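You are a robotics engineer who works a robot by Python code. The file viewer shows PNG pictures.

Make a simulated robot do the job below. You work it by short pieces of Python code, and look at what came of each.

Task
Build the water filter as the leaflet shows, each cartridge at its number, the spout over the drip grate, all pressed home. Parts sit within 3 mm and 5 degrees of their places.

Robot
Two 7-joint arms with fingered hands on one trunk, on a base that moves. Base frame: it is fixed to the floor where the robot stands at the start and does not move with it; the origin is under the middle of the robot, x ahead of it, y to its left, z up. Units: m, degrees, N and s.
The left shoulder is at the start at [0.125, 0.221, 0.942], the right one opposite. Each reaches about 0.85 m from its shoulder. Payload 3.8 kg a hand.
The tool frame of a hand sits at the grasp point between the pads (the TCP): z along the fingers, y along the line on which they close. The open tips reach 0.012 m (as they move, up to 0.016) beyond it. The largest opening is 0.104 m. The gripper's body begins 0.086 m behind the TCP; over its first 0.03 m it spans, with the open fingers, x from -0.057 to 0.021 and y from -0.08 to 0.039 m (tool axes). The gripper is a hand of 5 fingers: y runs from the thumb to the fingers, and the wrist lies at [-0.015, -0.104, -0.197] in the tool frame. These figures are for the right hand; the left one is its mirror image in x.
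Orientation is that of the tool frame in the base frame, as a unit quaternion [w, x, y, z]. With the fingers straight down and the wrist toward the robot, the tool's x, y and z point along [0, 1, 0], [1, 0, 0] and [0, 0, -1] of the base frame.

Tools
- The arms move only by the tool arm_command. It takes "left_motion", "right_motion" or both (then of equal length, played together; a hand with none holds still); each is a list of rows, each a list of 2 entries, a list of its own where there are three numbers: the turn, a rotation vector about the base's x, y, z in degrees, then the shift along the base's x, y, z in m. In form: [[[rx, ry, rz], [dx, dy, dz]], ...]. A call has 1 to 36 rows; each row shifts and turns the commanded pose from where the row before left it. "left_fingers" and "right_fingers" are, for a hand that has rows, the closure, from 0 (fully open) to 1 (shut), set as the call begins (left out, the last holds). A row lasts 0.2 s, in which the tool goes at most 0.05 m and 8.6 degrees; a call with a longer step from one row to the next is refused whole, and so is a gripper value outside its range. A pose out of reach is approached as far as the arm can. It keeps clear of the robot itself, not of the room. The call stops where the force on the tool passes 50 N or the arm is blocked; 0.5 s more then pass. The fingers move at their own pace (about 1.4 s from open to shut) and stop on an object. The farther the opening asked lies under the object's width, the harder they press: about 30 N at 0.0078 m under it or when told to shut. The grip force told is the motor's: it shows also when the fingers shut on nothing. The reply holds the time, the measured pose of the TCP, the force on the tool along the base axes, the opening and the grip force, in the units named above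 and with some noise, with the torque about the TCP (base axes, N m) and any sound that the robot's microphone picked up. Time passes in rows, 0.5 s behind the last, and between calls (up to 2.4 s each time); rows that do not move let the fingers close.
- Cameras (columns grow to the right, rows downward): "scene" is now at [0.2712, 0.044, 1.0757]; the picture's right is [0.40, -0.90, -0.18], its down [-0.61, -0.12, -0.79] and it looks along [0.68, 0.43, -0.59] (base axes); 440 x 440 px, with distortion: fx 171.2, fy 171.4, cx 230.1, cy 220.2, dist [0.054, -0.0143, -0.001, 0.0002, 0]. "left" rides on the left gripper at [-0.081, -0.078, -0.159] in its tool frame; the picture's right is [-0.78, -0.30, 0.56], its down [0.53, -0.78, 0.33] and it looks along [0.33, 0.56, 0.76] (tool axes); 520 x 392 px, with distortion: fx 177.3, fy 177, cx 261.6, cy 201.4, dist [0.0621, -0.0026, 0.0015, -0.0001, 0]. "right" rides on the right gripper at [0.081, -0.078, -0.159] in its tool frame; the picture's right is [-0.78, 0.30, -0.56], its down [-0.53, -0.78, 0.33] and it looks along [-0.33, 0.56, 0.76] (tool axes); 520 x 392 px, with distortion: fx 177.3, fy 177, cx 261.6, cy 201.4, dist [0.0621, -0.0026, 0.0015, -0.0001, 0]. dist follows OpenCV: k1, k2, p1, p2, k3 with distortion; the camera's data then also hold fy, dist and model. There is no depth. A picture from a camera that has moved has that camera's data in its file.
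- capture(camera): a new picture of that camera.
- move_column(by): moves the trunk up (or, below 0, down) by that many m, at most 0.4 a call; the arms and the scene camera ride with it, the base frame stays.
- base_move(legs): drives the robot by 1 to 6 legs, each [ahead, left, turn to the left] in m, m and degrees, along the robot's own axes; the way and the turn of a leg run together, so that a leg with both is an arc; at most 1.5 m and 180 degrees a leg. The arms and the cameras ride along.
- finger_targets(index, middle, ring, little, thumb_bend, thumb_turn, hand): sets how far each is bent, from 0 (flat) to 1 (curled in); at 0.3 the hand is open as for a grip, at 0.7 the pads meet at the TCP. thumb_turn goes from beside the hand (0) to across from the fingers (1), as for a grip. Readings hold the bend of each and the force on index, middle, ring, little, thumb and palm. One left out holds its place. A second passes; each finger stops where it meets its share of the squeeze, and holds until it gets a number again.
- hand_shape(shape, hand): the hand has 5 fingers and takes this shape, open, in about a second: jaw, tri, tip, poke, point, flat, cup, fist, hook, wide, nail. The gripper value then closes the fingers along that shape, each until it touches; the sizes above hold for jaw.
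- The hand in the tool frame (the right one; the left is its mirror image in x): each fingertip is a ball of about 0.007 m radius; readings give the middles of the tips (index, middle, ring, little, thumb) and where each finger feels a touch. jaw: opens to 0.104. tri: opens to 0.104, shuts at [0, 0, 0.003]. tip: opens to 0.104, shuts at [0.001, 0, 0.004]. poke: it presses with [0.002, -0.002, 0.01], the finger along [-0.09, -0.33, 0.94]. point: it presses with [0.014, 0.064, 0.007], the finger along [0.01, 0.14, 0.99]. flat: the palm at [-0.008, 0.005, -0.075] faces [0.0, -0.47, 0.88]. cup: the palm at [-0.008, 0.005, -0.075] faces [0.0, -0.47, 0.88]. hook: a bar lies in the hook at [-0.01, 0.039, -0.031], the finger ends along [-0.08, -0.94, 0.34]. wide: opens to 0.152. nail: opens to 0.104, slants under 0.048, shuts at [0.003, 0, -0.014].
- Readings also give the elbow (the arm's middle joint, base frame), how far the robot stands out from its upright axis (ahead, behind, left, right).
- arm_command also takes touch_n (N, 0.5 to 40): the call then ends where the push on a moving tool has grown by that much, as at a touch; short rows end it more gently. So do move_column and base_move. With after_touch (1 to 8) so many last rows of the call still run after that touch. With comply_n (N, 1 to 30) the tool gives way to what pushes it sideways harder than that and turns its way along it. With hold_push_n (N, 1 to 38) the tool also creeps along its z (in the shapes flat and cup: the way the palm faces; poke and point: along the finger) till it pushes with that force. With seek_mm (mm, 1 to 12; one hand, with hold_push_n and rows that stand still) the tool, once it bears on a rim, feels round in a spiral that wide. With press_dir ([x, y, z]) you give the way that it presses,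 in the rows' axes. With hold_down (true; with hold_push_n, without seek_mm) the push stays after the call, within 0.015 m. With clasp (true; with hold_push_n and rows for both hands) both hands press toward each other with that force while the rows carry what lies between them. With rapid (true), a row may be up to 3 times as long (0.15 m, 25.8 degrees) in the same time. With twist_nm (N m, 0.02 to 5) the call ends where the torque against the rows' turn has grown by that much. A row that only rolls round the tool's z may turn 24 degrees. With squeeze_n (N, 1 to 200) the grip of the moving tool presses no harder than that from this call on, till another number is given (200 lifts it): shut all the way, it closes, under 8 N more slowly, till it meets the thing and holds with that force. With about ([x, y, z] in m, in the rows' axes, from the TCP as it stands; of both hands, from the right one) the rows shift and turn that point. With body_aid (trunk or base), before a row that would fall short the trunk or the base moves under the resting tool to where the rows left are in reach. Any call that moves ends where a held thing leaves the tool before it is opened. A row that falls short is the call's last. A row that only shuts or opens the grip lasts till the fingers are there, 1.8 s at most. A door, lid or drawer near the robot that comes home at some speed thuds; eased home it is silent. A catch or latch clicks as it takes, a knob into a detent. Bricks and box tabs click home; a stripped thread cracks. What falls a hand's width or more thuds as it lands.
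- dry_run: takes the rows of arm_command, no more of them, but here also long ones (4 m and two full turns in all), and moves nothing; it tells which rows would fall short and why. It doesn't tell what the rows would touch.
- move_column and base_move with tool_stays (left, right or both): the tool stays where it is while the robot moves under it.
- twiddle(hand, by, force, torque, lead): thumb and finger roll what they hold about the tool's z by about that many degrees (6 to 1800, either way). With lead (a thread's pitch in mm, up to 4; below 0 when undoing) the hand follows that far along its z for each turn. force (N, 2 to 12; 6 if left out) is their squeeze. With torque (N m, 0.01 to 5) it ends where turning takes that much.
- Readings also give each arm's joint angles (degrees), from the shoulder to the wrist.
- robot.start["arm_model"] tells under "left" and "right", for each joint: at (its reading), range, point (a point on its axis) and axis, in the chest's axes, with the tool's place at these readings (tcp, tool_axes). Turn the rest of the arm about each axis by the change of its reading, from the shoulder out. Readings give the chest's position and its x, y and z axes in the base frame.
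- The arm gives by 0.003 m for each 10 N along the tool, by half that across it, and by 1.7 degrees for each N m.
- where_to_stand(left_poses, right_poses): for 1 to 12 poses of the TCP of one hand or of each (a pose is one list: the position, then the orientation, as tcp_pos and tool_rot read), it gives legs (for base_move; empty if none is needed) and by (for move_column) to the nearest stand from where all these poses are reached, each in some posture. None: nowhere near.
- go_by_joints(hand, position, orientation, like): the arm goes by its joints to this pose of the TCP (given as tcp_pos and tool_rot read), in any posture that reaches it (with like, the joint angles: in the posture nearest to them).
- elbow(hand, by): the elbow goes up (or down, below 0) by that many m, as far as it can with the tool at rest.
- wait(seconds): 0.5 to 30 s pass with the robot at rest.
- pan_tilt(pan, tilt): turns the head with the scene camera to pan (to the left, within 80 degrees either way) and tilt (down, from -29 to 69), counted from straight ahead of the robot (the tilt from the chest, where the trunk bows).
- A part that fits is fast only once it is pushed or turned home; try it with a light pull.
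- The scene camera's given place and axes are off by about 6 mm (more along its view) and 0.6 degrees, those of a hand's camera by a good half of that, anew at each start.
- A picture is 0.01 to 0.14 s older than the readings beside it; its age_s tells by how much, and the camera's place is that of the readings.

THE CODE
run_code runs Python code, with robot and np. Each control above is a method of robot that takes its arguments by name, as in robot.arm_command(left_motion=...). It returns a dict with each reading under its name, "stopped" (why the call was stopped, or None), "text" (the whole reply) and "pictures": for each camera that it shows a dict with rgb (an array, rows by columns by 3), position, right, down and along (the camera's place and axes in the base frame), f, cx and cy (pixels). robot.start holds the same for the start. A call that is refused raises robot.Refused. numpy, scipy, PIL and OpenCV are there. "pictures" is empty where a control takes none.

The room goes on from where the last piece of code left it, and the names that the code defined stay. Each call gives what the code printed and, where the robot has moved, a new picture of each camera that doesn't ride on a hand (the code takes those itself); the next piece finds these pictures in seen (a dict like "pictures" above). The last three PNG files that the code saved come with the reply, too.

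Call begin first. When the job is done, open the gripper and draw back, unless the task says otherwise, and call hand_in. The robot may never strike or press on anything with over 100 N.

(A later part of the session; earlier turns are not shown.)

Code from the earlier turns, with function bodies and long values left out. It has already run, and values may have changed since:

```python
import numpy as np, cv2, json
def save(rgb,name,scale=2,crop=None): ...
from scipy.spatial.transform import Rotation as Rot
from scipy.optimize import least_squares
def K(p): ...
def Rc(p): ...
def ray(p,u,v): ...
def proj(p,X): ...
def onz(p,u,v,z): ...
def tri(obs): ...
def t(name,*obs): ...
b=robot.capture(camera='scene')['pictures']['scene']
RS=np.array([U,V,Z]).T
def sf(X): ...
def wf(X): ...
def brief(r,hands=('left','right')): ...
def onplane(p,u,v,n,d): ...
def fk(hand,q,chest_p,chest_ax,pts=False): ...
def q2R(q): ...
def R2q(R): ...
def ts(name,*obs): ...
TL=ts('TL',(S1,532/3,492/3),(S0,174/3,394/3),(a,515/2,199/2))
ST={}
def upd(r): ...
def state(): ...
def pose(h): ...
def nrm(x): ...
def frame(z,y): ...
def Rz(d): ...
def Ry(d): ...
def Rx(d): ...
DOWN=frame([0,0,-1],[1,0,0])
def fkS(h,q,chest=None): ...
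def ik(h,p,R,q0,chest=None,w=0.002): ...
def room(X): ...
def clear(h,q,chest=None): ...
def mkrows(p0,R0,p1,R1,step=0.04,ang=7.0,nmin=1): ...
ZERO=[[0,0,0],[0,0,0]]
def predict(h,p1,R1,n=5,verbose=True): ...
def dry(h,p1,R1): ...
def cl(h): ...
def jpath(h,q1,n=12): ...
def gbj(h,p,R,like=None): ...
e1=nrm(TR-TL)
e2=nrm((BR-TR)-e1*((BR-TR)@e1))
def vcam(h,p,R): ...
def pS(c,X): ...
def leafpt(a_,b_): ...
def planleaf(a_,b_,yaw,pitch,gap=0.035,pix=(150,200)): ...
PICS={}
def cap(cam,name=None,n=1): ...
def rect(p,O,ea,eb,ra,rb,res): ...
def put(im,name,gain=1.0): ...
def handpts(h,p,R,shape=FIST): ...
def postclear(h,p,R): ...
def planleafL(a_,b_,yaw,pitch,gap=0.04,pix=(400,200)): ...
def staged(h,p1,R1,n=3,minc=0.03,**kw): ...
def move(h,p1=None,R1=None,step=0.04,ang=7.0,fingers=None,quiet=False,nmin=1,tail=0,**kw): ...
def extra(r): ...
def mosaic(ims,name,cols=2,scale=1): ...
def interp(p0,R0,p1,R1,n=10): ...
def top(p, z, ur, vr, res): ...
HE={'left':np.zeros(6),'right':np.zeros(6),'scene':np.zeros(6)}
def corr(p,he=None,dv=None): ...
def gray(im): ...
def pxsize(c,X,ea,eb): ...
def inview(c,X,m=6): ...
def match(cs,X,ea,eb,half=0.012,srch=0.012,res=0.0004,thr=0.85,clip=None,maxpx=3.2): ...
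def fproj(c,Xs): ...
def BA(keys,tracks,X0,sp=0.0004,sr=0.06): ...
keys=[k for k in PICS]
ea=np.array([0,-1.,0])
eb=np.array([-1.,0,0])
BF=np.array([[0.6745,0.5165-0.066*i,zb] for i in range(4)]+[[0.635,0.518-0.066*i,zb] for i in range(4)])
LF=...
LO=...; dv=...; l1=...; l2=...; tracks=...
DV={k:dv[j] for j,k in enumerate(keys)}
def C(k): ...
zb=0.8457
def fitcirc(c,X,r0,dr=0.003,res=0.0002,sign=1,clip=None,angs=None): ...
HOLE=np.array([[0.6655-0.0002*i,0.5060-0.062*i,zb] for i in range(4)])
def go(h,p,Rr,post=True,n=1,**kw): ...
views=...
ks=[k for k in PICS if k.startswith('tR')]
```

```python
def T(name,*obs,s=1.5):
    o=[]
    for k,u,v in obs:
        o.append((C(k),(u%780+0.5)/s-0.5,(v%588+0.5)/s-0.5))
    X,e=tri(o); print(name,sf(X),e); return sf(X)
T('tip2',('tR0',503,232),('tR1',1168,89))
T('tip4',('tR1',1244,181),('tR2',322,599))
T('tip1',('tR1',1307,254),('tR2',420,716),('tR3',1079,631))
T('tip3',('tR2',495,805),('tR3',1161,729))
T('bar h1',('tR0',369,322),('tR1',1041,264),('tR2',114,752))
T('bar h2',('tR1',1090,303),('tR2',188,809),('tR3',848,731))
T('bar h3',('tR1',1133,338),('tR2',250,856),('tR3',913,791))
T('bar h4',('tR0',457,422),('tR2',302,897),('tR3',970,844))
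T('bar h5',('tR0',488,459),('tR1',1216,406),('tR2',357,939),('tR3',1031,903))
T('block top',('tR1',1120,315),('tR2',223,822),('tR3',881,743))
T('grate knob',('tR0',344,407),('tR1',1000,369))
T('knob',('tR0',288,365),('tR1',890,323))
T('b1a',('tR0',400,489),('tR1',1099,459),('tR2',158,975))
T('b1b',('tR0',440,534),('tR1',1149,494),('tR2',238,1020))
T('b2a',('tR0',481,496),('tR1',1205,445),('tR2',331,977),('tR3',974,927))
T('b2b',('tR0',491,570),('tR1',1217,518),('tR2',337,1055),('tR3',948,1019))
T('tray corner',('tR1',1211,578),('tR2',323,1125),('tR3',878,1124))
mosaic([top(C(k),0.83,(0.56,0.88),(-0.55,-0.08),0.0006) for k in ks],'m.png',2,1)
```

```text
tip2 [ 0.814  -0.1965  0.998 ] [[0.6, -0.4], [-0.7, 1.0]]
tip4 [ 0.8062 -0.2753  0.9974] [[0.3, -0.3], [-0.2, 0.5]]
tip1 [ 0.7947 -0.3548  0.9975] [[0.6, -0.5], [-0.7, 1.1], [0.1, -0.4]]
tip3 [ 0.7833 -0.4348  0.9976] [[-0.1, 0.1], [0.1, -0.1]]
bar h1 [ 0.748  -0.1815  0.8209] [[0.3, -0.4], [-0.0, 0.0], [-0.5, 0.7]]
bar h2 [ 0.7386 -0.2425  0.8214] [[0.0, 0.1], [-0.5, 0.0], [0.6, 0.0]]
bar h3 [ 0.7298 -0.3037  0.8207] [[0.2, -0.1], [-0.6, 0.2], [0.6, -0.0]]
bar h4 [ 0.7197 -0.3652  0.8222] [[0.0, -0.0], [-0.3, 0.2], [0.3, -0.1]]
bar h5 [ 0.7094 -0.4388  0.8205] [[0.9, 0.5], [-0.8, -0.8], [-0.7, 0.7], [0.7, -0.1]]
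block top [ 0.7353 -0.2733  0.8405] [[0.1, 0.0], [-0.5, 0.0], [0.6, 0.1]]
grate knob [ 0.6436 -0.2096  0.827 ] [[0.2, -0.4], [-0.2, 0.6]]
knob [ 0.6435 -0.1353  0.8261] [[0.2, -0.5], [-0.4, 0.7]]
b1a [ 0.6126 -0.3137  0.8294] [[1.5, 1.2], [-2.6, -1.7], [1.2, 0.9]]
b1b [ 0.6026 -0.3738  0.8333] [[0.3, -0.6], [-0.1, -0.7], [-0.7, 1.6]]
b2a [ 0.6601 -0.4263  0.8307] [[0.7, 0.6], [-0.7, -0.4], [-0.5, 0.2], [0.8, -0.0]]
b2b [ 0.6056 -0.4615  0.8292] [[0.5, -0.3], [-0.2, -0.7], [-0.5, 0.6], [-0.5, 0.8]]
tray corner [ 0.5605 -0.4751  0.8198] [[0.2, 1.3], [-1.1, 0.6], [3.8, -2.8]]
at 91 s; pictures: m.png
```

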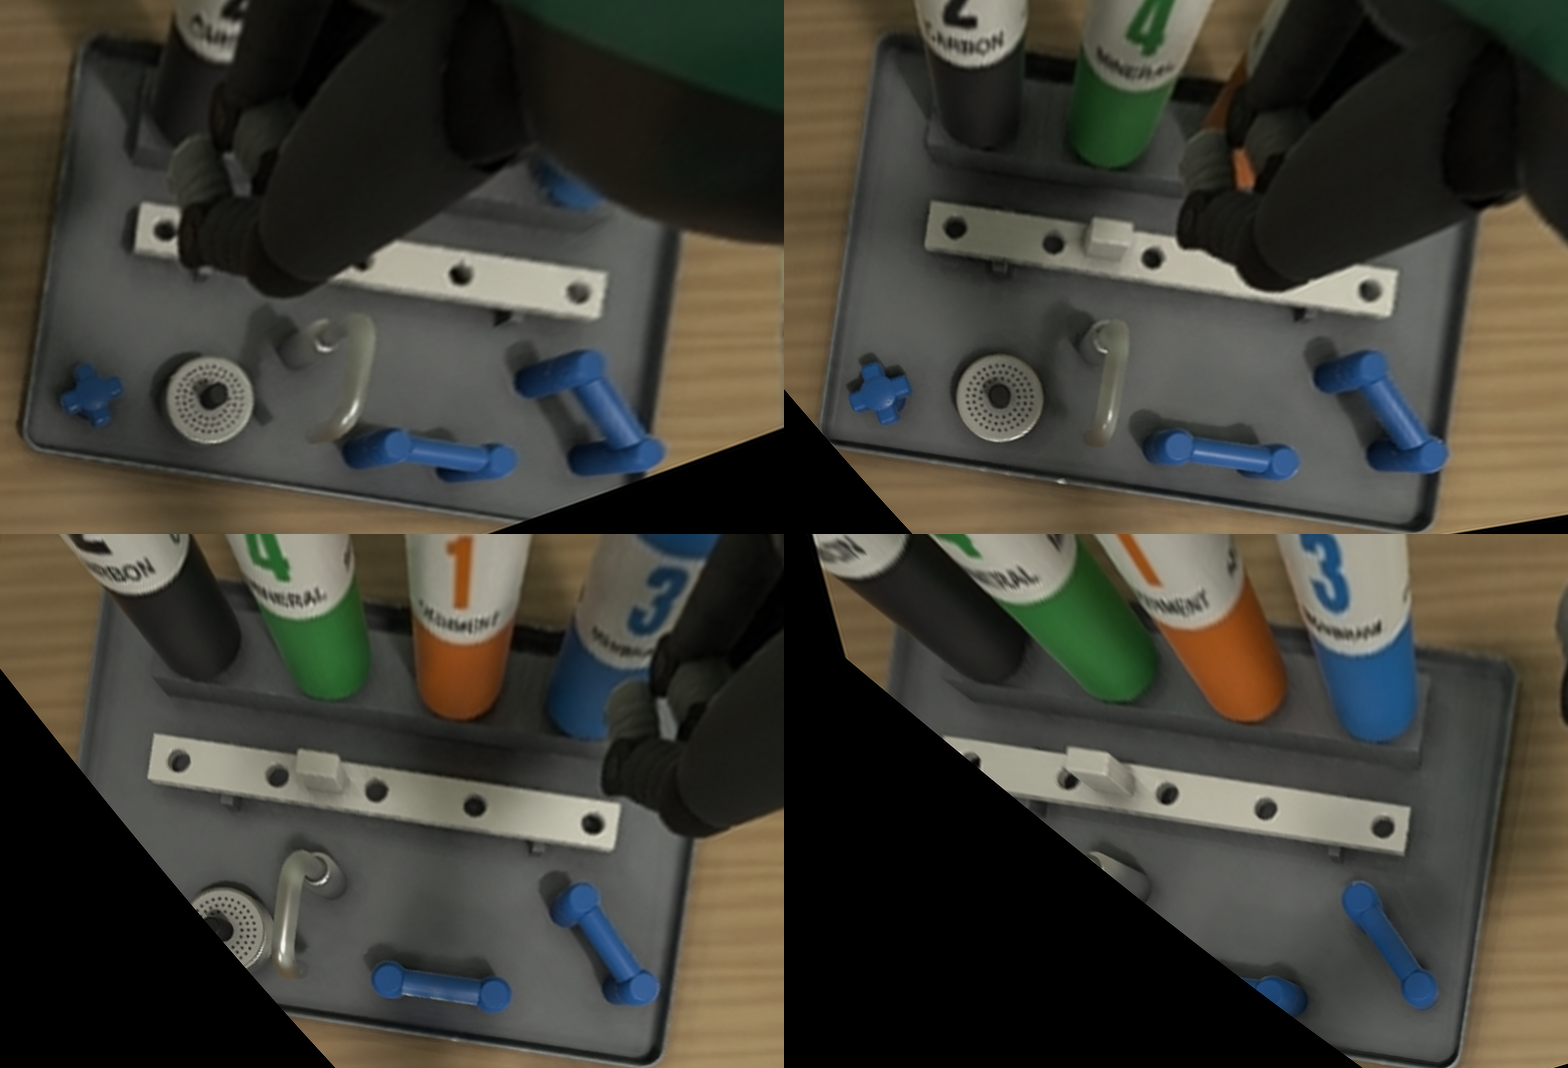

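```python
def cpos(c): return sf(c['position'])
def seg(p0,p1,n=12):
    p0=np.array(p0,float);p1=np.array(p1,float); s=np.linspace(0,1,n)[:,None]; return p0+(p1-p0)*s, np.tile(nrm(p1-p0),(n,1))
def basis(c,O,ax):
    w=cpos(c)-O; w=w-ax*(w@ax); d=np.linalg.norm(w); w=w/d; return w,np.cross(ax,w),d
def sides(c,O,ax,r,s0,s1,n=12,which=(1,-1)):
    w,t_,d=basis(c,O,ax); ca=min(r/d,0.99); sa=np.sqrt(1-ca*ca)
    return [seg(O+ax*s0+r*(w*ca+sg*t_*sa),O+ax*s1+r*(w*ca+sg*t_*sa),n) for sg in which]
def arc(c,O,ax,r,s,a0=-70,a1=70,n=14):
    w,t_,d=basis(c,O,ax); A=np.radians(np.linspace(a0,a1,n))[:,None]
    return [(O+ax*s+r*(w*np.cos(A)+t_*np.sin(A)), -w*np.sin(A)+t_*np.cos(A))]
def gather(cur): return np.vstack([x[0] for x in cur]),np.vstack([x[1] for x in cur])
def edgefit(model,x0,cs,free=None,srch=(5,3,2,1.5),mask=None,prior=None,minG=5,verbose=True):
    x=np.array(x0,float); free=list(range(len(x))) if free is None else free
    for sr in srch:
        obs=[]
        for c in cs:
            P,Tn=gather(model(x,c)); uv=fproj(c,P); tn=fproj(c,P+Tn*1e-4)-uv; tn/=np.linalg.norm(tn,axis=1,keepdims=True)+1e-12; N=np.c_[-tn[:,1],tn[:,0]]
            im=cv2.GaussianBlur(np.asarray(c['rgb']).astype(np.float32),(0,0),0.5); H,W=im.shape[:2]
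            ss=np.arange(-sr-1,sr+1.01,0.25); prof=0
            for off in (-0.7,0,0.7):
                prof=prof+cv2.remap(im,(uv[:,0,None]+N[:,0,None]*ss+tn[:,0,None]*off).astype(np.float32),(uv[:,1,None]+N[:,1,None]*ss+tn[:,1,None]*off).astype(np.float32),cv2.INTER_CUBIC)/3
            G=np.linalg.norm(prof[:,4:]-prof[:,:-4],axis=2); s2=ss[2:-2]; Gw=G*np.exp(-0.5*(s2/(1.5*sr))**2); j=Gw.argmax(1); ok=(j>1)&(j<len(s2)-2)&(G.max(1)>minG)&(uv[:,0]>2)&(uv[:,0]<W-3)&(uv[:,1]>2)&(uv[:,1]<H-3)
            if mask is not None: ok&=mask(c,uv,P)
            gj=G[np.arange(len(j)),j][:,None]; Wt=np.clip(G-0.6*gj,0,None)*(np.abs(s2-s2[j][:,None])<1.6)+1e-9; d=(Wt*s2).sum(1)/Wt.sum(1)
            obs.append((uv+N*d[:,None],N,ok))
        def f(y,pr=True):
            xx=x.copy(); xx[free]=y; R_=[]
            for c,(e,N,ok) in zip(cs,obs):
                P,_=gather(model(xx,c)); R_.append((((fproj(c,P)-e)*N).sum(1))[ok]/0.3)
            if prior is not None and pr: R_.append(np.repeat(((xx-np.array(x0))/np.array(prior))[free]/3,9))
            return np.concatenate(R_)
        s=least_squares(f,x[free],loss='cauchy',x_scale=1e-3); x[free]=s.x
    rr=np.abs(f(s.x,False))*0.3
    if verbose: print('fit n',len(rr),'med px',np.median(rr).round(2),'inl',(rr<0.6).mean().round(2),'sd mm',(np.sqrt(np.diag(np.linalg.pinv(s.jac.T@s.jac)))*1000).round(2))
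    return x
def overlay(c,cur,size=520,pad=14,gain=1.3,box=None):
    P,_=gather(cur); uv=fproj(c,P); H,W=c['rgb'].shape[:2]; g=uv[(uv[:,0]>-20)&(uv[:,0]<W+20)&(uv[:,1]>-20)&(uv[:,1]<H+20)]
    if len(g)==0: g=np.array([[0,0],[W,H]])
    lo=g.min(0)-pad; hi=g.max(0)+pad; ce=(lo+hi)/2; h=(hi-lo).max()/2
    if box is not None: ce=np.array(box[:2],float); h=box[2]
    s=size/(2*h); M=np.array([[s,0,-(ce[0]-h)*s],[0,s,-(ce[1]-h)*s]])
    im=np.clip(cv2.warpAffine(np.asarray(c['rgb']),M,(size,size),flags=cv2.INTER_CUBIC)*float(gain),0,255).astype(np.uint8)
    for q_ in uv@M[:,:2].T+M[:,2]:
        if abs(q_).max()<5000: cv2.circle(im,(int(q_[0]*8),int(q_[1]*8)),12,(255,0,255),-1,cv2.LINE_AA,3)
    return im
EZ=np.array([0,0,1.])
def cart0(x,c):
    O=np.array([x[0],x[1],0]); r=x[2]
    return sides(c,O,EZ,r,0.84,0.96,16)+arc(c,O,EZ,r,x[3])+arc(c,O,EZ,r,x[4])+arc(c,O,EZ,r,x[5])+sides(c,O,EZ,x[6],0.978,0.99,5)+arc(c,O,EZ,x[7],x[8],130,230,8)
x0=[0.7947,-0.3548,0.023,0.825,0.875,0.928,0.0055,0.019,0.973]
cs=[C('tR2'),C('tR3')]
x=edgefit(cart0,x0,cs,srch=(6,4,3,2)); print(x)
mosaic([overlay(c,cart0(x,c),700) for c in cs],'m.png')
```

```text
fit n 184 med px 0.26 inl 0.89 sd mm [0.23 0.09 0.1  0.41 0.27 0.2  0.12 1.25 0.75]
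[ 0.7952 -0.3556  0.0257  0.8289  0.8822  0.9324  0.0057  0.024   0.9706]
at 91 s; pictures: m.png
```

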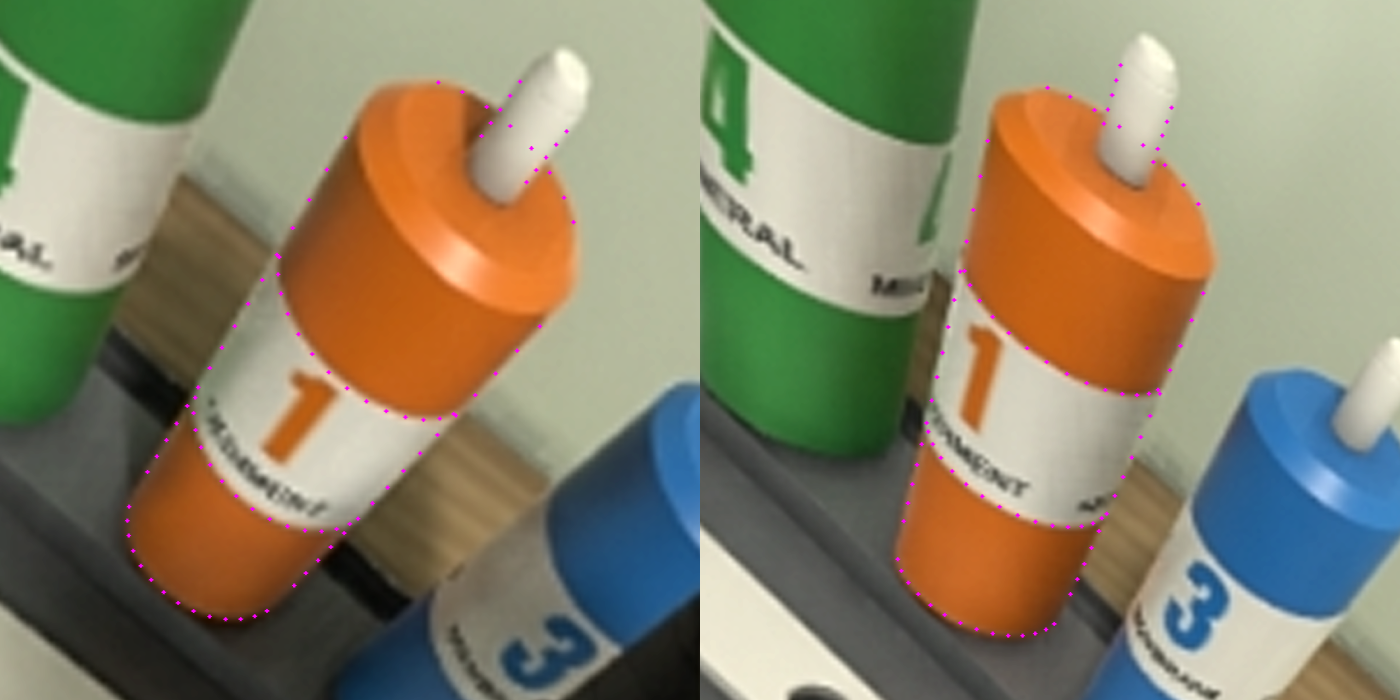

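```python
print('robot base front',sf(onz(C('bR1'),(709-624)/1.2,350/1.2,0.2)),sf(onz(C('bR1'),(709-624)/1.2,350/1.2,0.1)))
go('right',[0.64,-0.40,0.95],DOWN); go('right',[0.56,-0.25,0.95],Rz(10)@DOWN)
def hand(h,f,n=1,**kw):
    r=upd(robot.arm_command(**{h+'_motion':[ZERO]*n,h+'_fingers':f},**kw)); extra(r)
    print(h,'closure',f,'w',r[h+'_gripper_width'],'g',r[h+'_finger_force'],'ff',r[h+'_finger forces'],'F',sf(r[h+'_contact_force']).round(1),'stop',r['stopped']); print('   tips',(np.array(r[h+'_fingertips'])*1000).round(1).tolist(),'bend',r[h+'_bend']); return r
for sh in ('tri','tip','jaw'):
    upd(robot.hand_shape(shape=sh,hand='left')); print(sh)
    for f in (0.25,0.52,0.85): hand('left',f)
```

```text
robot base front [0.3586 0.2208 0.2   ] [0.352  0.2365 0.1   ]
right at [ 0.6399 -0.4061  0.951 ] err [-0.1 -6.1  1. ] 0.6 F [-0.1  0.4 -1.2] w 0.0963 g 0.1 q [45, 78, -62, 86, 74, -36, 12] 
{'wall': 0.709, 'handle': 0.698, 'back': 0.277, 'wshelf': 0.241, 'table': 0.215}
right at [ 0.5603 -0.251   0.9478] err [ 0.3 -1.  -2.2] 0.5 F [0.2 0.7 0.2] w 0.0963 g 0.1 q [38, 83, -63, 117, 49, -38, 40] 
{'wall': 0.71, 'handle': 0.699, 'back': 0.353, 'wshelf': 0.284, 'table': 0.212}
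tri
left closure 0.25 w 0.0755 g 0.1 ff [0.0, 0.1, 0.0, 0.0, 0.0, 0.1] F [ 0.5 -0.2  0.3] stop None
   tips [[-8.8, 46.1, 4.1], [9.1, 45.1, 3.6], [24.8, -6.7, -55.0], [36.6, -8.3, -62.8], [0.1, -43.9, 3.1]] bend [0.4, 0.41, 0.95, 0.96, 0.42, 0.99]
left closure 0.52 w 0.0485 g 0.1 ff [0.0, 0.1, 0.0, 0.1, 0.0, 0.1] F [-0.4  0.6 -0.6] stop None
   tips [[-9.5, 32.0, 4.5], [8.9, 31.8, 3.8], [24.8, -6.7, -55.0], [37.2, -7.4, -61.7], [0.1, -31.6, 3.3]] bend [0.51, 0.51, 0.95, 0.96, 0.5, 1.0]
left closure 0.85 w 0.0165 g 0.0 ff [0.0, 0.0, 0.0, 0.0, 0.0, 0.0] F [ 0.4  0.1 -0.2] stop None
   tips [[-8.1, 13.1, 2.6], [9.2, 13.4, 2.5], [25.0, -7.4, -55.7], [36.3, -7.9, -62.3], [-1.0, -12.6, 2.1]] bend [0.66, 0.66, 0.95, 0.96, 0.63, 1.0]
tip
left closure 0.25 w 0.0759 g 0.1 ff [0.0, 0.0, 0.0, 0.0, 0.0, 0.0] F [ 0.6  0.1 -1.1] stop None
   tips [[-0.5, 44.4, 4.4], [9.1, -4.3, -46.5], [25.4, -7.0, -54.4], [36.3, -7.9, -62.3], [-0.4, -46.2, 3.3]] bend [0.4, 0.93, 0.95, 0.96, 0.41, 0.99]
left closure 0.52 w 0.046 g 0.1 ff [0.0, 0.1, 0.1, 0.0, 0.1, 0.0] F [-0.3  0.3 -0.3] stop None
   tips [[-1.2, 28.4, 4.4], [9.8, -4.0, -48.1], [25.4, -7.0, -54.4], [36.3, -7.9, -62.3], [0.0, -30.1, 3.3]] bend [0.53, 0.93, 0.95, 0.96, 0.52, 1.0]
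left closure 0.85 w 0.0126 g 0.1 ff [0.0, 0.0, 0.0, 0.0, 0.0, 0.1] F [ 0.   0.1 -0.8] stop None
   tips [[-1.2, 12.9, 3.9], [9.6, -4.5, -47.3], [25.4, -7.0, -54.4], [36.3, -7.9, -62.3], [0.0, -14.6, 3.1]] bend [0.65, 0.93, 0.95, 0.96, 0.65, 1.0]
jaw
left closure 0.25 w 0.0766 g 0.0 ff [0.0, 0.0, 0.1, 0.0, 0.0, 0.1] F [-0.2  0.4  0. ] stop None
   tips [[-6.0, 43.7, 4.3], [11.1, 44.9, 4.1], [27.7, 47.1, -0.2], [42.7, 47.3, -14.2], [-0.1, -42.1, 4.4]] bend [0.42, 0.4, 0.4, 0.42, 0.41, 0.99]
left closure 0.52 w 0.0493 g 0.0 ff [0.0, 0.0, 0.1, 0.0, 0.0, 0.0] F [0.4 0.5 0.6] stop None
   tips [[-4.9, 31.9, 4.6], [10.6, 32.4, 4.7], [26.3, 33.8, -0.7], [43.3, 34.6, -12.6], [0.0, -33.1, 2.8]] bend [0.51, 0.51, 0.5, 0.5, 0.52, 1.0]
left closure 0.85 w 0.0155 g 0.0 ff [0.0, 0.0, 0.0, 0.0, 0.1, 0.0] F [0.2 0.5 0.6] stop None
   tips [[-6.4, 11.4, 2.6], [11.0, 13.7, 2.3], [27.2, 14.9, 0.2], [43.8, 17.8, -12.4], [-1.7, -9.0, 0.4]] bend [0.68, 0.65, 0.64, 0.63, 0.65, 1.0]
at 108 s; pictures: scene
```

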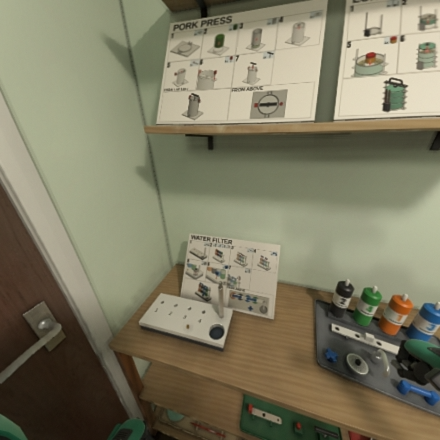

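```python
print('counter',sf(onz(b,400/2,395/2,0)),sf(onz(b,545/2,478/2,0)),sf(onz(b,700/2,560/2,0)))
def rpose():
    x,y,hd=ST['robot x, y, heading']; return sf([x,y,0])[:2],hd-24.8
def drive(u,v,hd=0,**kw):
    (u0,v0),h0=rpose(); d=Rz(-h0)@np.array([u-u0,v-v0,0]); r=upd(robot.base_move(legs=[[float(d[0]),float(d[1]),float(hd-h0)]],**kw)); extra(r); print('robot',rpose(),'stop',r['stopped'],'out',r['stands out']); return r
upd(robot.hand_shape(shape='tri',hand='left'))
go('left',[0.385,0.36,0.90],Rz(5)@DOWN,n=2)
go('left',[0.52,0.36,1.04],DOWN,n=2)
r=upd(robot.elbow(hand='right',by=-0.15)); brief(r,['right'])
go('right',[0.50,-0.22,0.96],Rz(10)@DOWN)
```

```text
counter [ 0.8678 -1.3854  0.    ] [ 0.0606 -1.3802  0.    ] [-0.6428 -1.4104  0.    ]
left at [0.3831 0.3602 0.9012] err [-1.9  0.2  1.2] 0.2 F [-0.4  0.4 -0.7] w 0.0975 g 0.1 q [-55, 31, 14, 143, 11, -52, 29] 
{'wall': 0.109, 'handle': 0.142, 'back': 0.533, 'wshelf': 0.451, 'table': 0.199}
  >> left hand out of reach, approached as far as the arm can: row 1 (row 1: joint 4 at its end (1 is at the shoulder); short by 0.011 m and 0.0 degrees)
left at [0.5213 0.3591 1.0394] err [ 1.3 -0.9 -0.6] 0.5 F [-0.4  0.3 -0.4] w 0.0975 g 0.1 q [-10, 52, 8, 136, 40, -81, 32] 
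{'wall': 0.035, 'handle': 0.055, 'back': 0.392, 'wshelf': 0.253, 'table': 0.304}
t 116.1 stopped: None base [0.0914, 0.1205, 24.7] trunk [-0.375, 0.081] out [0.472, 0.379, 0.535, 0.531]
  right S [ 0.5615 -0.2503  0.9478] F [ 0.   0.5 -0.4] w 0.0963 g 0.1 elb [ 0.146 -0.384  1.126] q [-9.1, 52.8, 0.0, 117.1, 45.0, -60.2, 12.8]
right at [ 0.4984 -0.2212  0.9636] err [-1.6 -1.2  3.6] 0.4 F [-0.2  0.1  0.4] w 0.0963 g 0.1 q [-26, 51, 10, 133, 39, -63, 19] 
{'wall': 0.71, 'handle': 0.697, 'back': 0.419, 'wshelf': 0.318, 'table': 0.229}
at 117 s; pictures: scene
```

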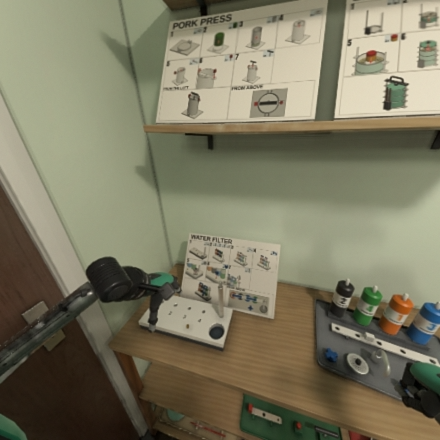

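```python
drive(0.134,-0.45); drive(0.18,-0.45); state(); brief(ST)
YT=-8.4; RT=Rz(YT)@DOWN
CART={2:[0.8145,-0.1972],4:[0.8055,-0.2763],1:[0.7952,-0.3556],3:[0.7835,-0.4350]}
go('left',[0.70,-0.25,1.05],RT,post=False,n=2,fingers=0.1,tail=1)
state(); cL=cap('left','c4a',3); cR=cap('right','c4aR',3)
def cart(x,c,top=True):
    # x: u,v,z of body bottom centre, tilt du/dz, dv/dz, r
    O=np.array(x[:3]); ax=nrm([x[3],x[4],1]); r=x[5]
    cur=sides(c,O,ax,r,0.012,0.14,16)+arc(c,O,ax,r,0.004,-60,60,10)+arc(c,O,ax,r,0.0572)+arc(c,O,ax,r,0.1074)
    if top: cur+=sides(c,O,ax,0.0058,0.155,0.167,4)
    return cur
def cx0(i): return [CART[i][0],CART[i][1],0.825,0,0,0.0255]
mosaic([overlay(C(k),sum([cart(cx0(i),C(k)) for i in CART],[]),760) for k in ('c4a','c4aR')],'m.png')
```

```text
robot (array([ 0.132 , -0.4582]), -0.6999999999999993) stop None out [0.46, 0.379, 0.533, 0.534]
robot (array([ 0.1805, -0.4485]), -0.3000000000000007) stop None out [0.46, 0.367, 0.535, 0.532]
t 125.1 stopped: None base [0.3517, -0.3316, 24.5] trunk [-0.375, 0.081] out [0.46, 0.367, 0.535, 0.532]
  left S [ 0.5667 -0.1604  1.0397] F [ 0.5 -0.4 -0.7] w 0.0975 g 0.0 elb [0.193 0.007 1.129] q [-10.1, 52.5, 8.3, 136.6, 39.7, -81.2, 31.7]
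  right S [ 0.5418 -0.7395  0.9629] F [-0.4 -0.   0.6] w 0.0963 g 0.0 elb [ 0.142 -0.899  1.131] q [-25.7, 51.5, 10.2, 132.9, 39.6, -63.3, 18.7]
left at [ 0.6995 -0.2537  1.0488] err [-0.5 -3.7 -1.2] 0.4 F [-0.2  0.6 -0.6] w 0.0937 g 0.1 q [32, 37, -26, 110, 34, -85, 25] 
{'wall': 0.623, 'handle': 0.566, 'back': 0.215, 'wshelf': 0.122, 'table': 0.277}
at 128 s; pictures: scene, m.png
```

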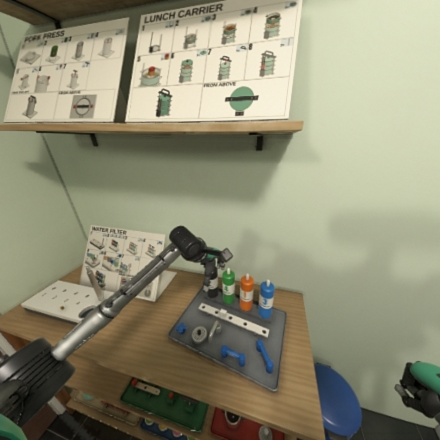

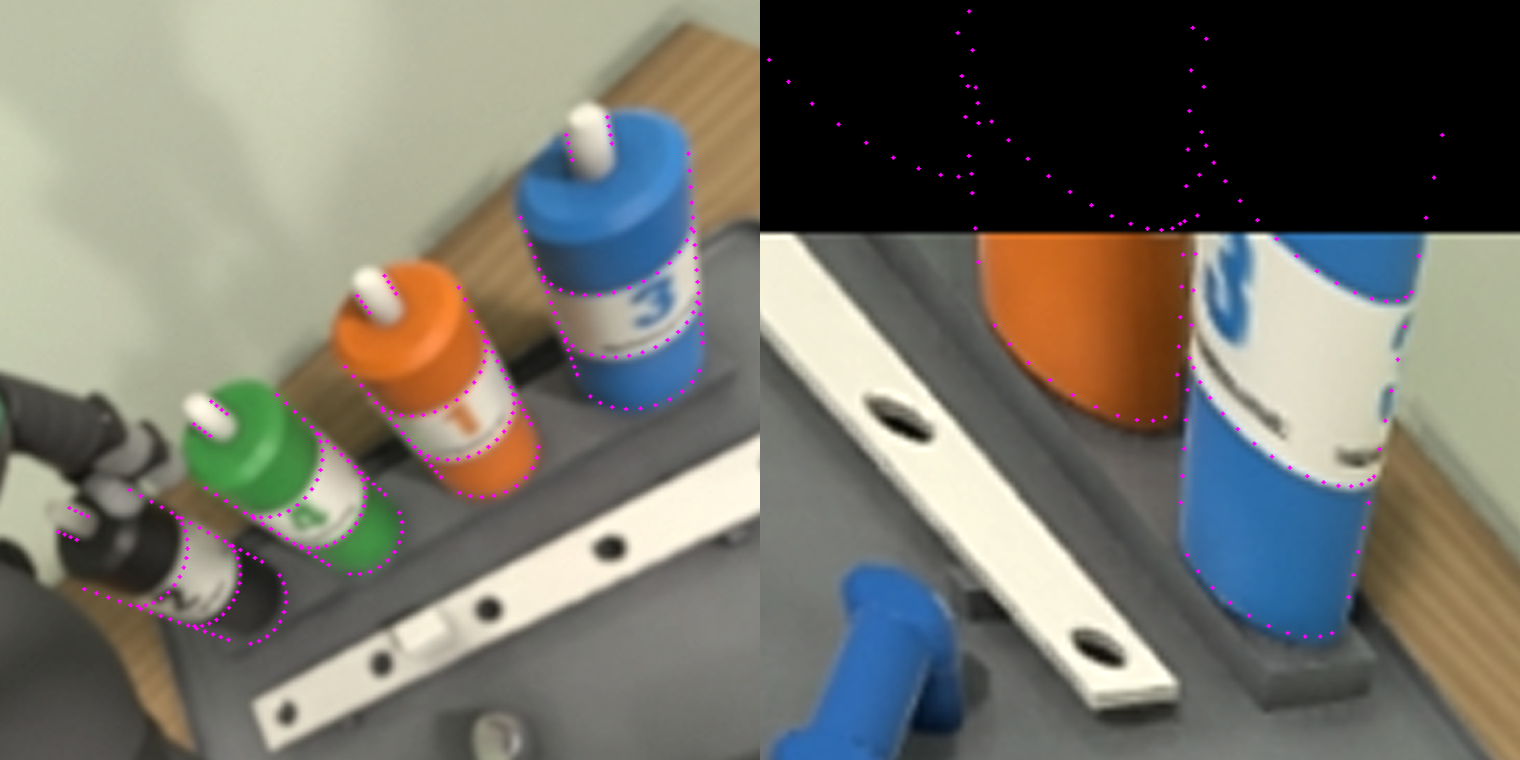

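```python
for i in (4,1,3):
    print(i,CART[i],edgefit(cart,cx0(i),[C('c4a')],free=[0,1],srch=(3,2,1.5),verbose=False)[:2],edgefit(cart,cx0(i),[C(k) for k in {4:('tR1','tR2'),1:('tR2','tR3'),3:('tR3','c4aR')}[i]],free=[0,1,2],srch=(3,2,1.5),verbose=False)[:3],edgefit(cart,cx0(i),[C('c4a')]+[C(k) for k in {4:('tR1','tR2'),1:('tR2','tR3'),3:('tR3','c4aR')}[i]],srch=(3,2,1.5),verbose=False))
def fine(h,p,R=None,tol=0.0006,step=0.03,**kw):
    p=np.array(p,float); R=pose(h)[1] if R is None else R
    for it in range(3):
        r=move(h,p,R,step=step,quiet=True,tail=2,**kw); pp,RR=pose(h)
        if r['stopped'] or (np.linalg.norm(pp-p)<tol and Rot.from_matrix(RR@R.T).magnitude()<0.006): break
    print(h,'at',pp,'err',((pp-p)*1000).round(1),round(np.degrees(Rot.from_matrix(RR@R.T).magnitude()),1),'F',sf(r[h+'_contact_force']).round(1),'w',r[h+'_gripper_width'],'g',r[h+'_finger_force'],'q',np.round(r[h+'_joint angles']).astype(int).tolist(),'minclear',min(cl(h).values()))
    return r
fine('left',[0.8055,-0.2763,1.025],RT)
cap('left','c4b',3)
x=edgefit(cart,cx0(4),[C('c4b')],free=[0,1],srch=(3,2,1.5)); print(x)
def tips(h,c):
    p,R=pose(h); P=p+np.array(ST[h+'_fingertips'])@R.T; cur=[]
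    for x_ in P:
        w=nrm(cpos(c)-x_); a_=nrm(np.cross(w,[1,0.3,0.1])); b_=np.cross(w,a_); A=np.linspace(0,2*np.pi,10,endpoint=False)[:,None]
        cur.append((x_+0.007*(a_*np.cos(A)+b_*np.sin(A)),-a_*np.sin(A)+b_*np.cos(A)))
    return cur
put(overlay(C('c4b'),cart(x,C('c4b'))+tips('left',C('c4b')),800),'m.png')
```

```text
4 [0.8055, -0.2763] [ 0.8071 -0.2762] [ 0.8079 -0.2766  0.8239] [ 0.8073 -0.2764  0.8246  0.0077  0.0002  0.0259]
1 [0.7952, -0.3556] [ 0.7948 -0.3556] [ 0.7949 -0.3556  0.825 ] [ 0.795  -0.3552  0.825   0.0041 -0.0027  0.0258]
3 [0.7835, -0.435] [ 0.7826 -0.4342] [ 0.7842 -0.4342  0.8236] [ 0.7834 -0.4342  0.8245  0.0005 -0.0026  0.0258]
left at [ 0.8037 -0.2764  1.0258] err [-1.8 -0.1  0.8] 0.3 F [ 0.6  0.4 -0.6] w 0.0937 g 0.0 q [47, 24, -32, 80, 30, -74, 17] minclear 0.111
fit n 76 med px 0.36 inl 0.76 sd mm [0.23 0.17]
[ 0.8062 -0.2761  0.825   0.      0.      0.0255]
at 131 s; pictures: scene, m.png
```

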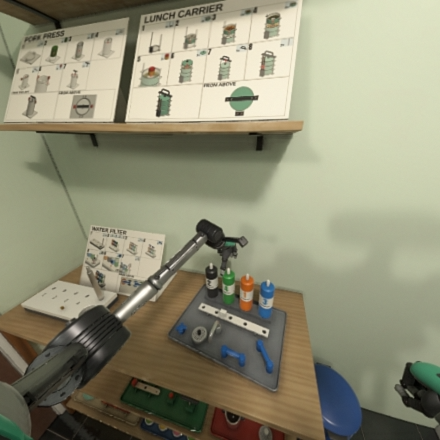

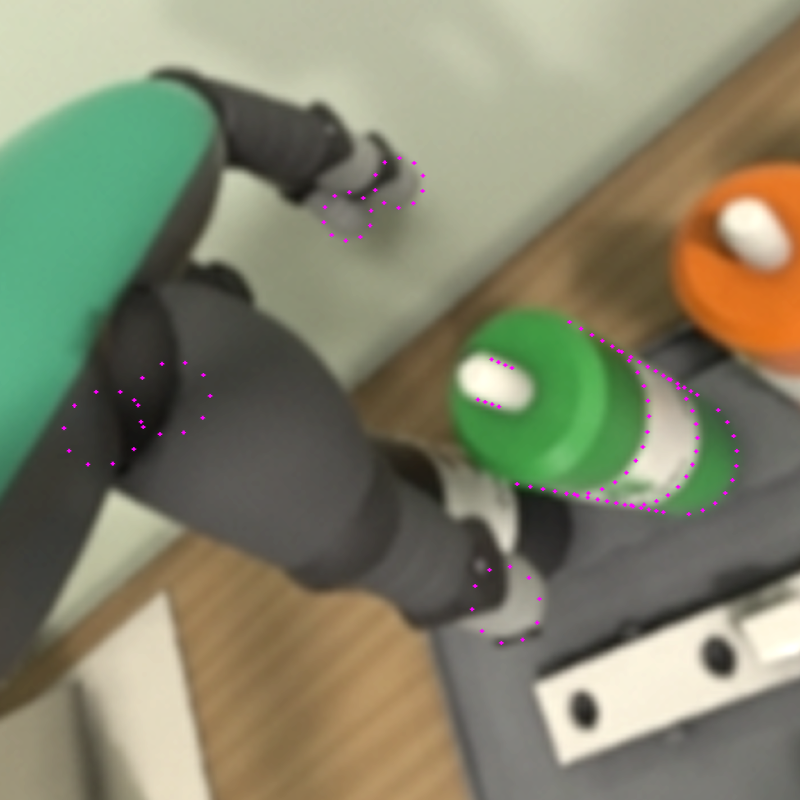

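```python
def step(h,d,rv=(0,0,0),n=1,tail=1,**kw):
    r=upd(robot.arm_command(**{h+'_motion':[[(wf(rv)/n).tolist(),(wf(d)/n).tolist()]]*n+[ZERO]*tail},**kw)); extra(r); return r
for i in range(3): state(); print('wait',pose('left')[0]*1000)
for d in (0.001,0.001,0.001,0.001,0,-0.001,-0.001,-0.001,-0.001,0,0.002):
    step('left',[d,0,0]); print(d,pose('left')[0]*1000,ST['trunk travel left (down, up)'])
```

```text
wait [ 803.7665 -276.2148 1025.7   ]
wait [ 803.8573 -276.2567 1025.8   ]
wait [ 803.7246 -276.3055 1025.8   ]
0.001 [ 805.7223 -275.7966 1025.3   ] [-0.375, 0.081]
0.001 [ 807.9366 -275.0572 1025.4   ] [-0.375, 0.081]
0.001 [ 808.1182 -275.1411 1025.    ] [-0.375, 0.081]
0.001 [ 809.9763 -274.4574 1027.1   ] [-0.375, 0.081]
0 [ 809.9832 -274.6809 1027.1   ] [-0.375, 0.081]
-0.001 [ 808.1745 -274.0655 1024.6   ] [-0.375, 0.081]
-0.001 [ 809.1387 -273.4094 1025.2   ] [-0.375, 0.081]
-0.001 [ 807.4202 -274.2677 1025.4   ] [-0.375, 0.081]
-0.001 [ 805.1851 -274.3366 1025.7   ] [-0.375, 0.081]
0 [ 805.2271 -274.2458 1025.8   ] [-0.375, 0.081]
0.002 [ 807.9999 -274.2051 1025.6   ] [-0.375, 0.081]
at 139 s; pictures: scene
```

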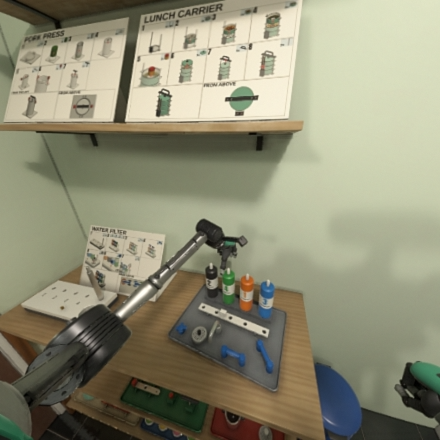

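```python
def show(h,p=None,R=None):
    pp,RR=pose(h); r=ST
    e='' if p is None else 'err %s'%((pp-p)*1000).round(1); e2='' if R is None else 'rot %s'%Rot.from_matrix(RR@R.T).as_rotvec(degrees=True).round(1)
    print(h,'at',pp,e,e2,'F',sf(r[h+'_contact_force']).round(1),'M',sf(r[h+'_moment']).round(2),'w',r[h+'_gripper_width'],'g',r[h+'_finger_force'],'q',np.round(r[h+'_joint angles']).astype(int).tolist(),'clr',min(cl(h).values()),('STOP '+r['stopped']) if r['stopped'] else '')
def fine(h,p,R=None,tol=0.0008,ztol=0.002,step=0.03,tries=7,atol=0.4,**kw):
    p=np.array(p,float); R=pose(h)[1] if R is None else R
    for it in range(tries):
        pp,RR=pose(h); e=p-pp; rv=Rot.from_matrix(R@RR.T).as_rotvec()
        if it>0 and np.linalg.norm(e[:2])<tol and abs(e[2])<ztol and np.degrees(np.linalg.norm(rv))<atol: break
        g=1 if (it==0 or np.linalg.norm(e)>0.004) else 0.6
        r=move(h,pp+g*e,Rot.from_rotvec(rv*g).as_matrix()@RR,step=step,quiet=True,tail=1,**kw)
        if r['stopped']: break
    show(h,p,R); return r
hand('left',0.22)
fine('left',[0.8068,-0.2763,0.985],RT,touch_n=4)
fine('left',[0.8068,-0.2763,0.955],RT,touch_n=4)
cap('left','c4c',3); x=edgefit(cart,cx0(4),[C('c4c')],free=[0,1],srch=(3,2,1.5)); print(x)
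put(overlay(C('c4c'),cart(x,C('c4c'))+tips('left',C('c4c')),800),'m.png')
```

```text
left closure 0.22 w 0.0768 g 0.0 ff [0.1, 0.0, 0.0, 0.1, 0.0, 0.0] F [-0.1 -0.4 -0.2] stop None
   tips [[-8.1, 47.0, 4.0], [9.4, 47.1, 3.8], [25.1, -6.9, -55.4], [36.0, -7.3, -62.5], [0.0, -47.3, 2.8]] bend [0.39, 0.39, 0.95, 0.96, 0.41, 0.99]
left at [ 0.8067 -0.276   0.9856] err [-0.1  0.3  0.6] rot [-0.2  0.1 -0.3] F [ 0.1 -0.  -0.2] M [0.03 0.03 0.03] w 0.0803 g 0.1 q [44, 23, -32, 77, 29, -69, 16] clr 0.108 
left at [ 0.8067 -0.2756  0.9555] err [-0.1  0.7  0.5] rot [0.  0.  0.3] F [ 0.  -0.4  0.7] M [-0.    0.04  0.  ] w 0.0803 g 0.1 q [42, 22, -33, 74, 27, -65, 16] clr 0.109 
fit n 74 med px 0.33 inl 0.72 sd mm [0.14 0.11]
[ 0.8058 -0.2762  0.825   0.      0.      0.0255]
at 150 s; pictures: scene, m.png
```

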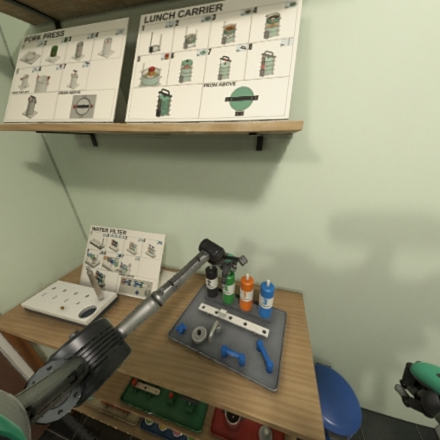

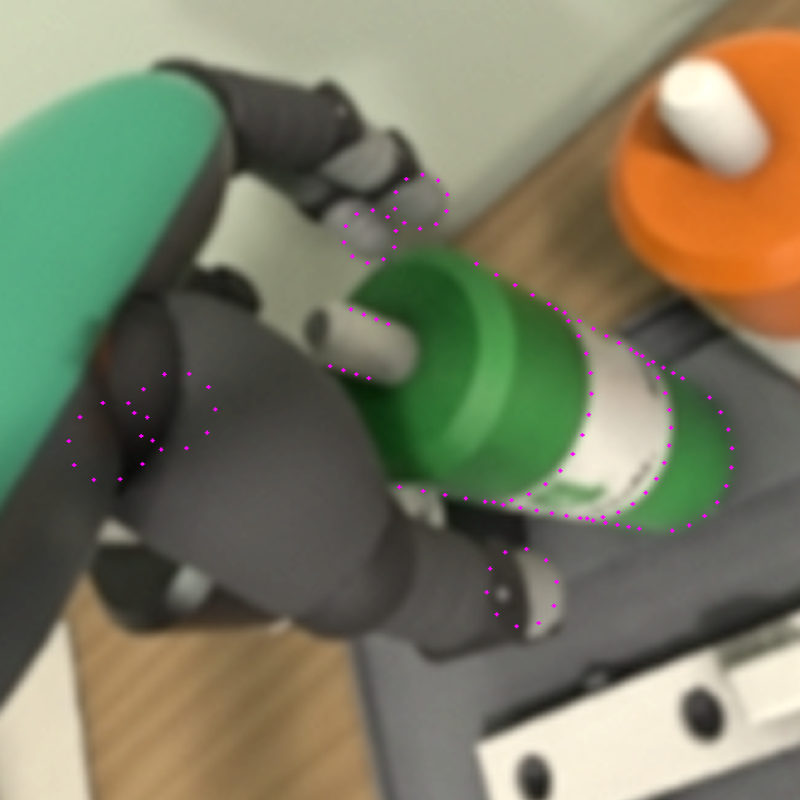

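```python
hand('left',0.45,squeeze_n=25)
r=hand('left',1.0,n=3,squeeze_n=25); show('left'); print([l for l in r['text'].split('\n') if 'touch' in l])
cap('left','c4d',3); x=edgefit(cart,cx0(4),[C('c4d')],free=[0,1],srch=(3,2,1.5)); print(x)
put(overlay(C('c4d'),cart(x,C('c4d'))+tips('left',C('c4d')),800),'m.png')
```

```text
left closure 0.45 w 0.0563 g 0.0 ff [0.0, 0.0, 0.1, 0.1, 0.0, 0.0] F [-0.2 -0.1 -0.2] stop None
   tips [[-8.1, 34.7, 3.5], [8.6, 35.1, 3.7], [25.1, -6.9, -55.4], [36.0, -7.7, -61.5], [-0.1, -37.2, 3.1]] bend [0.49, 0.48, 0.95, 0.96, 0.49, 1.0]
left closure 1.0 w 0.0408 g 25.2 ff [12.0, 11.8, 0.0, 0.0, 24.2, 0.0] F [-0.7  0.2  0.9] stop None
   tips [[-7.9, 29.6, 4.5], [9.3, 29.8, 4.3], [24.4, -7.1, -63.6], [36.5, -7.1, -68.6], [0.2, -28.4, 3.2]] bend [0.53, 0.53, 1.0, 1.0, 0.55, 1.0]
left at [ 0.8068 -0.2758  0.9555]   F [-0.7  0.2  0.9] M [-0.01  0.04  0.04] w 0.0408 g 25.2 q [42, 22, -33, 74, 27, -65, 16] clr 0.108 
['left_touch: [[-0.0077, 0.0251, 0.004], [0.0078, 0.0253, 0.0038], -, -, [0.0008, -0.0253, 0.003]]']
fit n 69 med px 0.32 inl 0.72 sd mm [0.15 0.14]
[ 0.8063 -0.2759  0.825   0.      0.      0.0255]
at 153 s; pictures: scene, m.png
```

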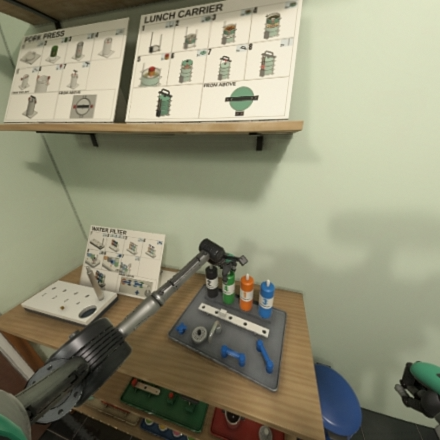

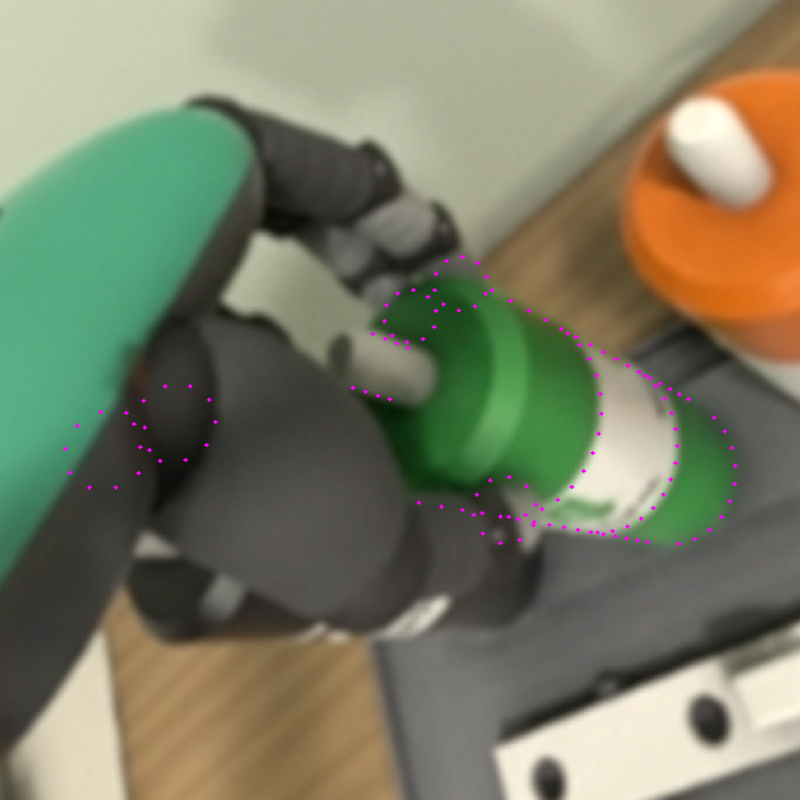

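```python
p0,Rg=pose('left')
for dz in (0.008,0.012,0.02,0.04):
    r=step('left',[0,0,dz],n=max(2,int(dz/0.004)),tail=2,touch_n=12); show('left')
    if r['stopped']: break
cap('left','c4e',3)
def inhand(k,x):
    p,R=PICS[k]['tool']; O=R.T@(np.array(x[:3])-p); ax=R.T@nrm([x[3],x[4],1]); return O,ax
def fromhand(h,O,ax,r=0.0258):
    p,R=pose(h); a_=R@ax; return list(p+R@O)+[a_[0]/a_[2],a_[1]/a_[2],r]
x=list(x); x[5]=0.0258
G=inhand('c4d',x); print(G)
x1=edgefit(cart,fromhand('left',*G),[C('c4e')],free=[0,1,2,3,4],srch=(3,2,1.5)); print(x1,inhand('c4e',x1))
xd=edgefit(cart,x,[C('c4d')],free=[0,1,2,3,4],srch=(3,2,1.5)); print(inhand('c4d',xd))
put(overlay(C('c4e'),cart(x1,C('c4e')),800),'m.png')
```

```text
left at [ 0.8089 -0.2761  0.9615]   F [-0.  -0.3 -2.1] M [-0.01  0.03  0.  ] w 0.0403 g 25.4 q [43, 22, -33, 74, 28, -66, 16] clr 0.107 
left at [ 0.8087 -0.2757  0.9743]   F [ 0.3 -0.  -2.2] M [0.02 0.01 0.02] w 0.0403 g 24.9 q [44, 22, -33, 76, 28, -68, 16] clr 0.108 
left at [ 0.8084 -0.2766  0.995 ]   F [ 0.2 -0.1 -3.2] M [-0.05  0.01  0.01] w 0.0403 g 25.6 q [45, 22, -32, 77, 28, -71, 17] clr 0.107 
left at [ 0.807  -0.2769  1.0342]   F [-0.3  0.6 -1. ] M [ 0.03 -0.01  0.  ] w 0.0403 g 25.3 q [48, 23, -31, 80, 30, -76, 17] clr 0.108 
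(array([-0.0002, -0.0005,  0.1305]), array([ 0.,  0., -1.]))
fit n 73 med px 0.26 inl 0.68 sd mm [0.41 0.44 1.67 4.55 2.78]
[ 0.8062 -0.2732  0.8987  0.0208  0.0036  0.0258] (array([ 0.0039, -0.0012,  0.1355]), array([ 0.0037,  0.0197, -0.9998]))
fit n 69 med px 0.25 inl 0.81 sd mm [0.43 0.35 1.47 3.95 2.68]
(array([-0.0006, -0.0006,  0.13  ]), array([ 0.0068,  0.0054, -1.    ]))
at 159 s; pictures: scene, m.png
```

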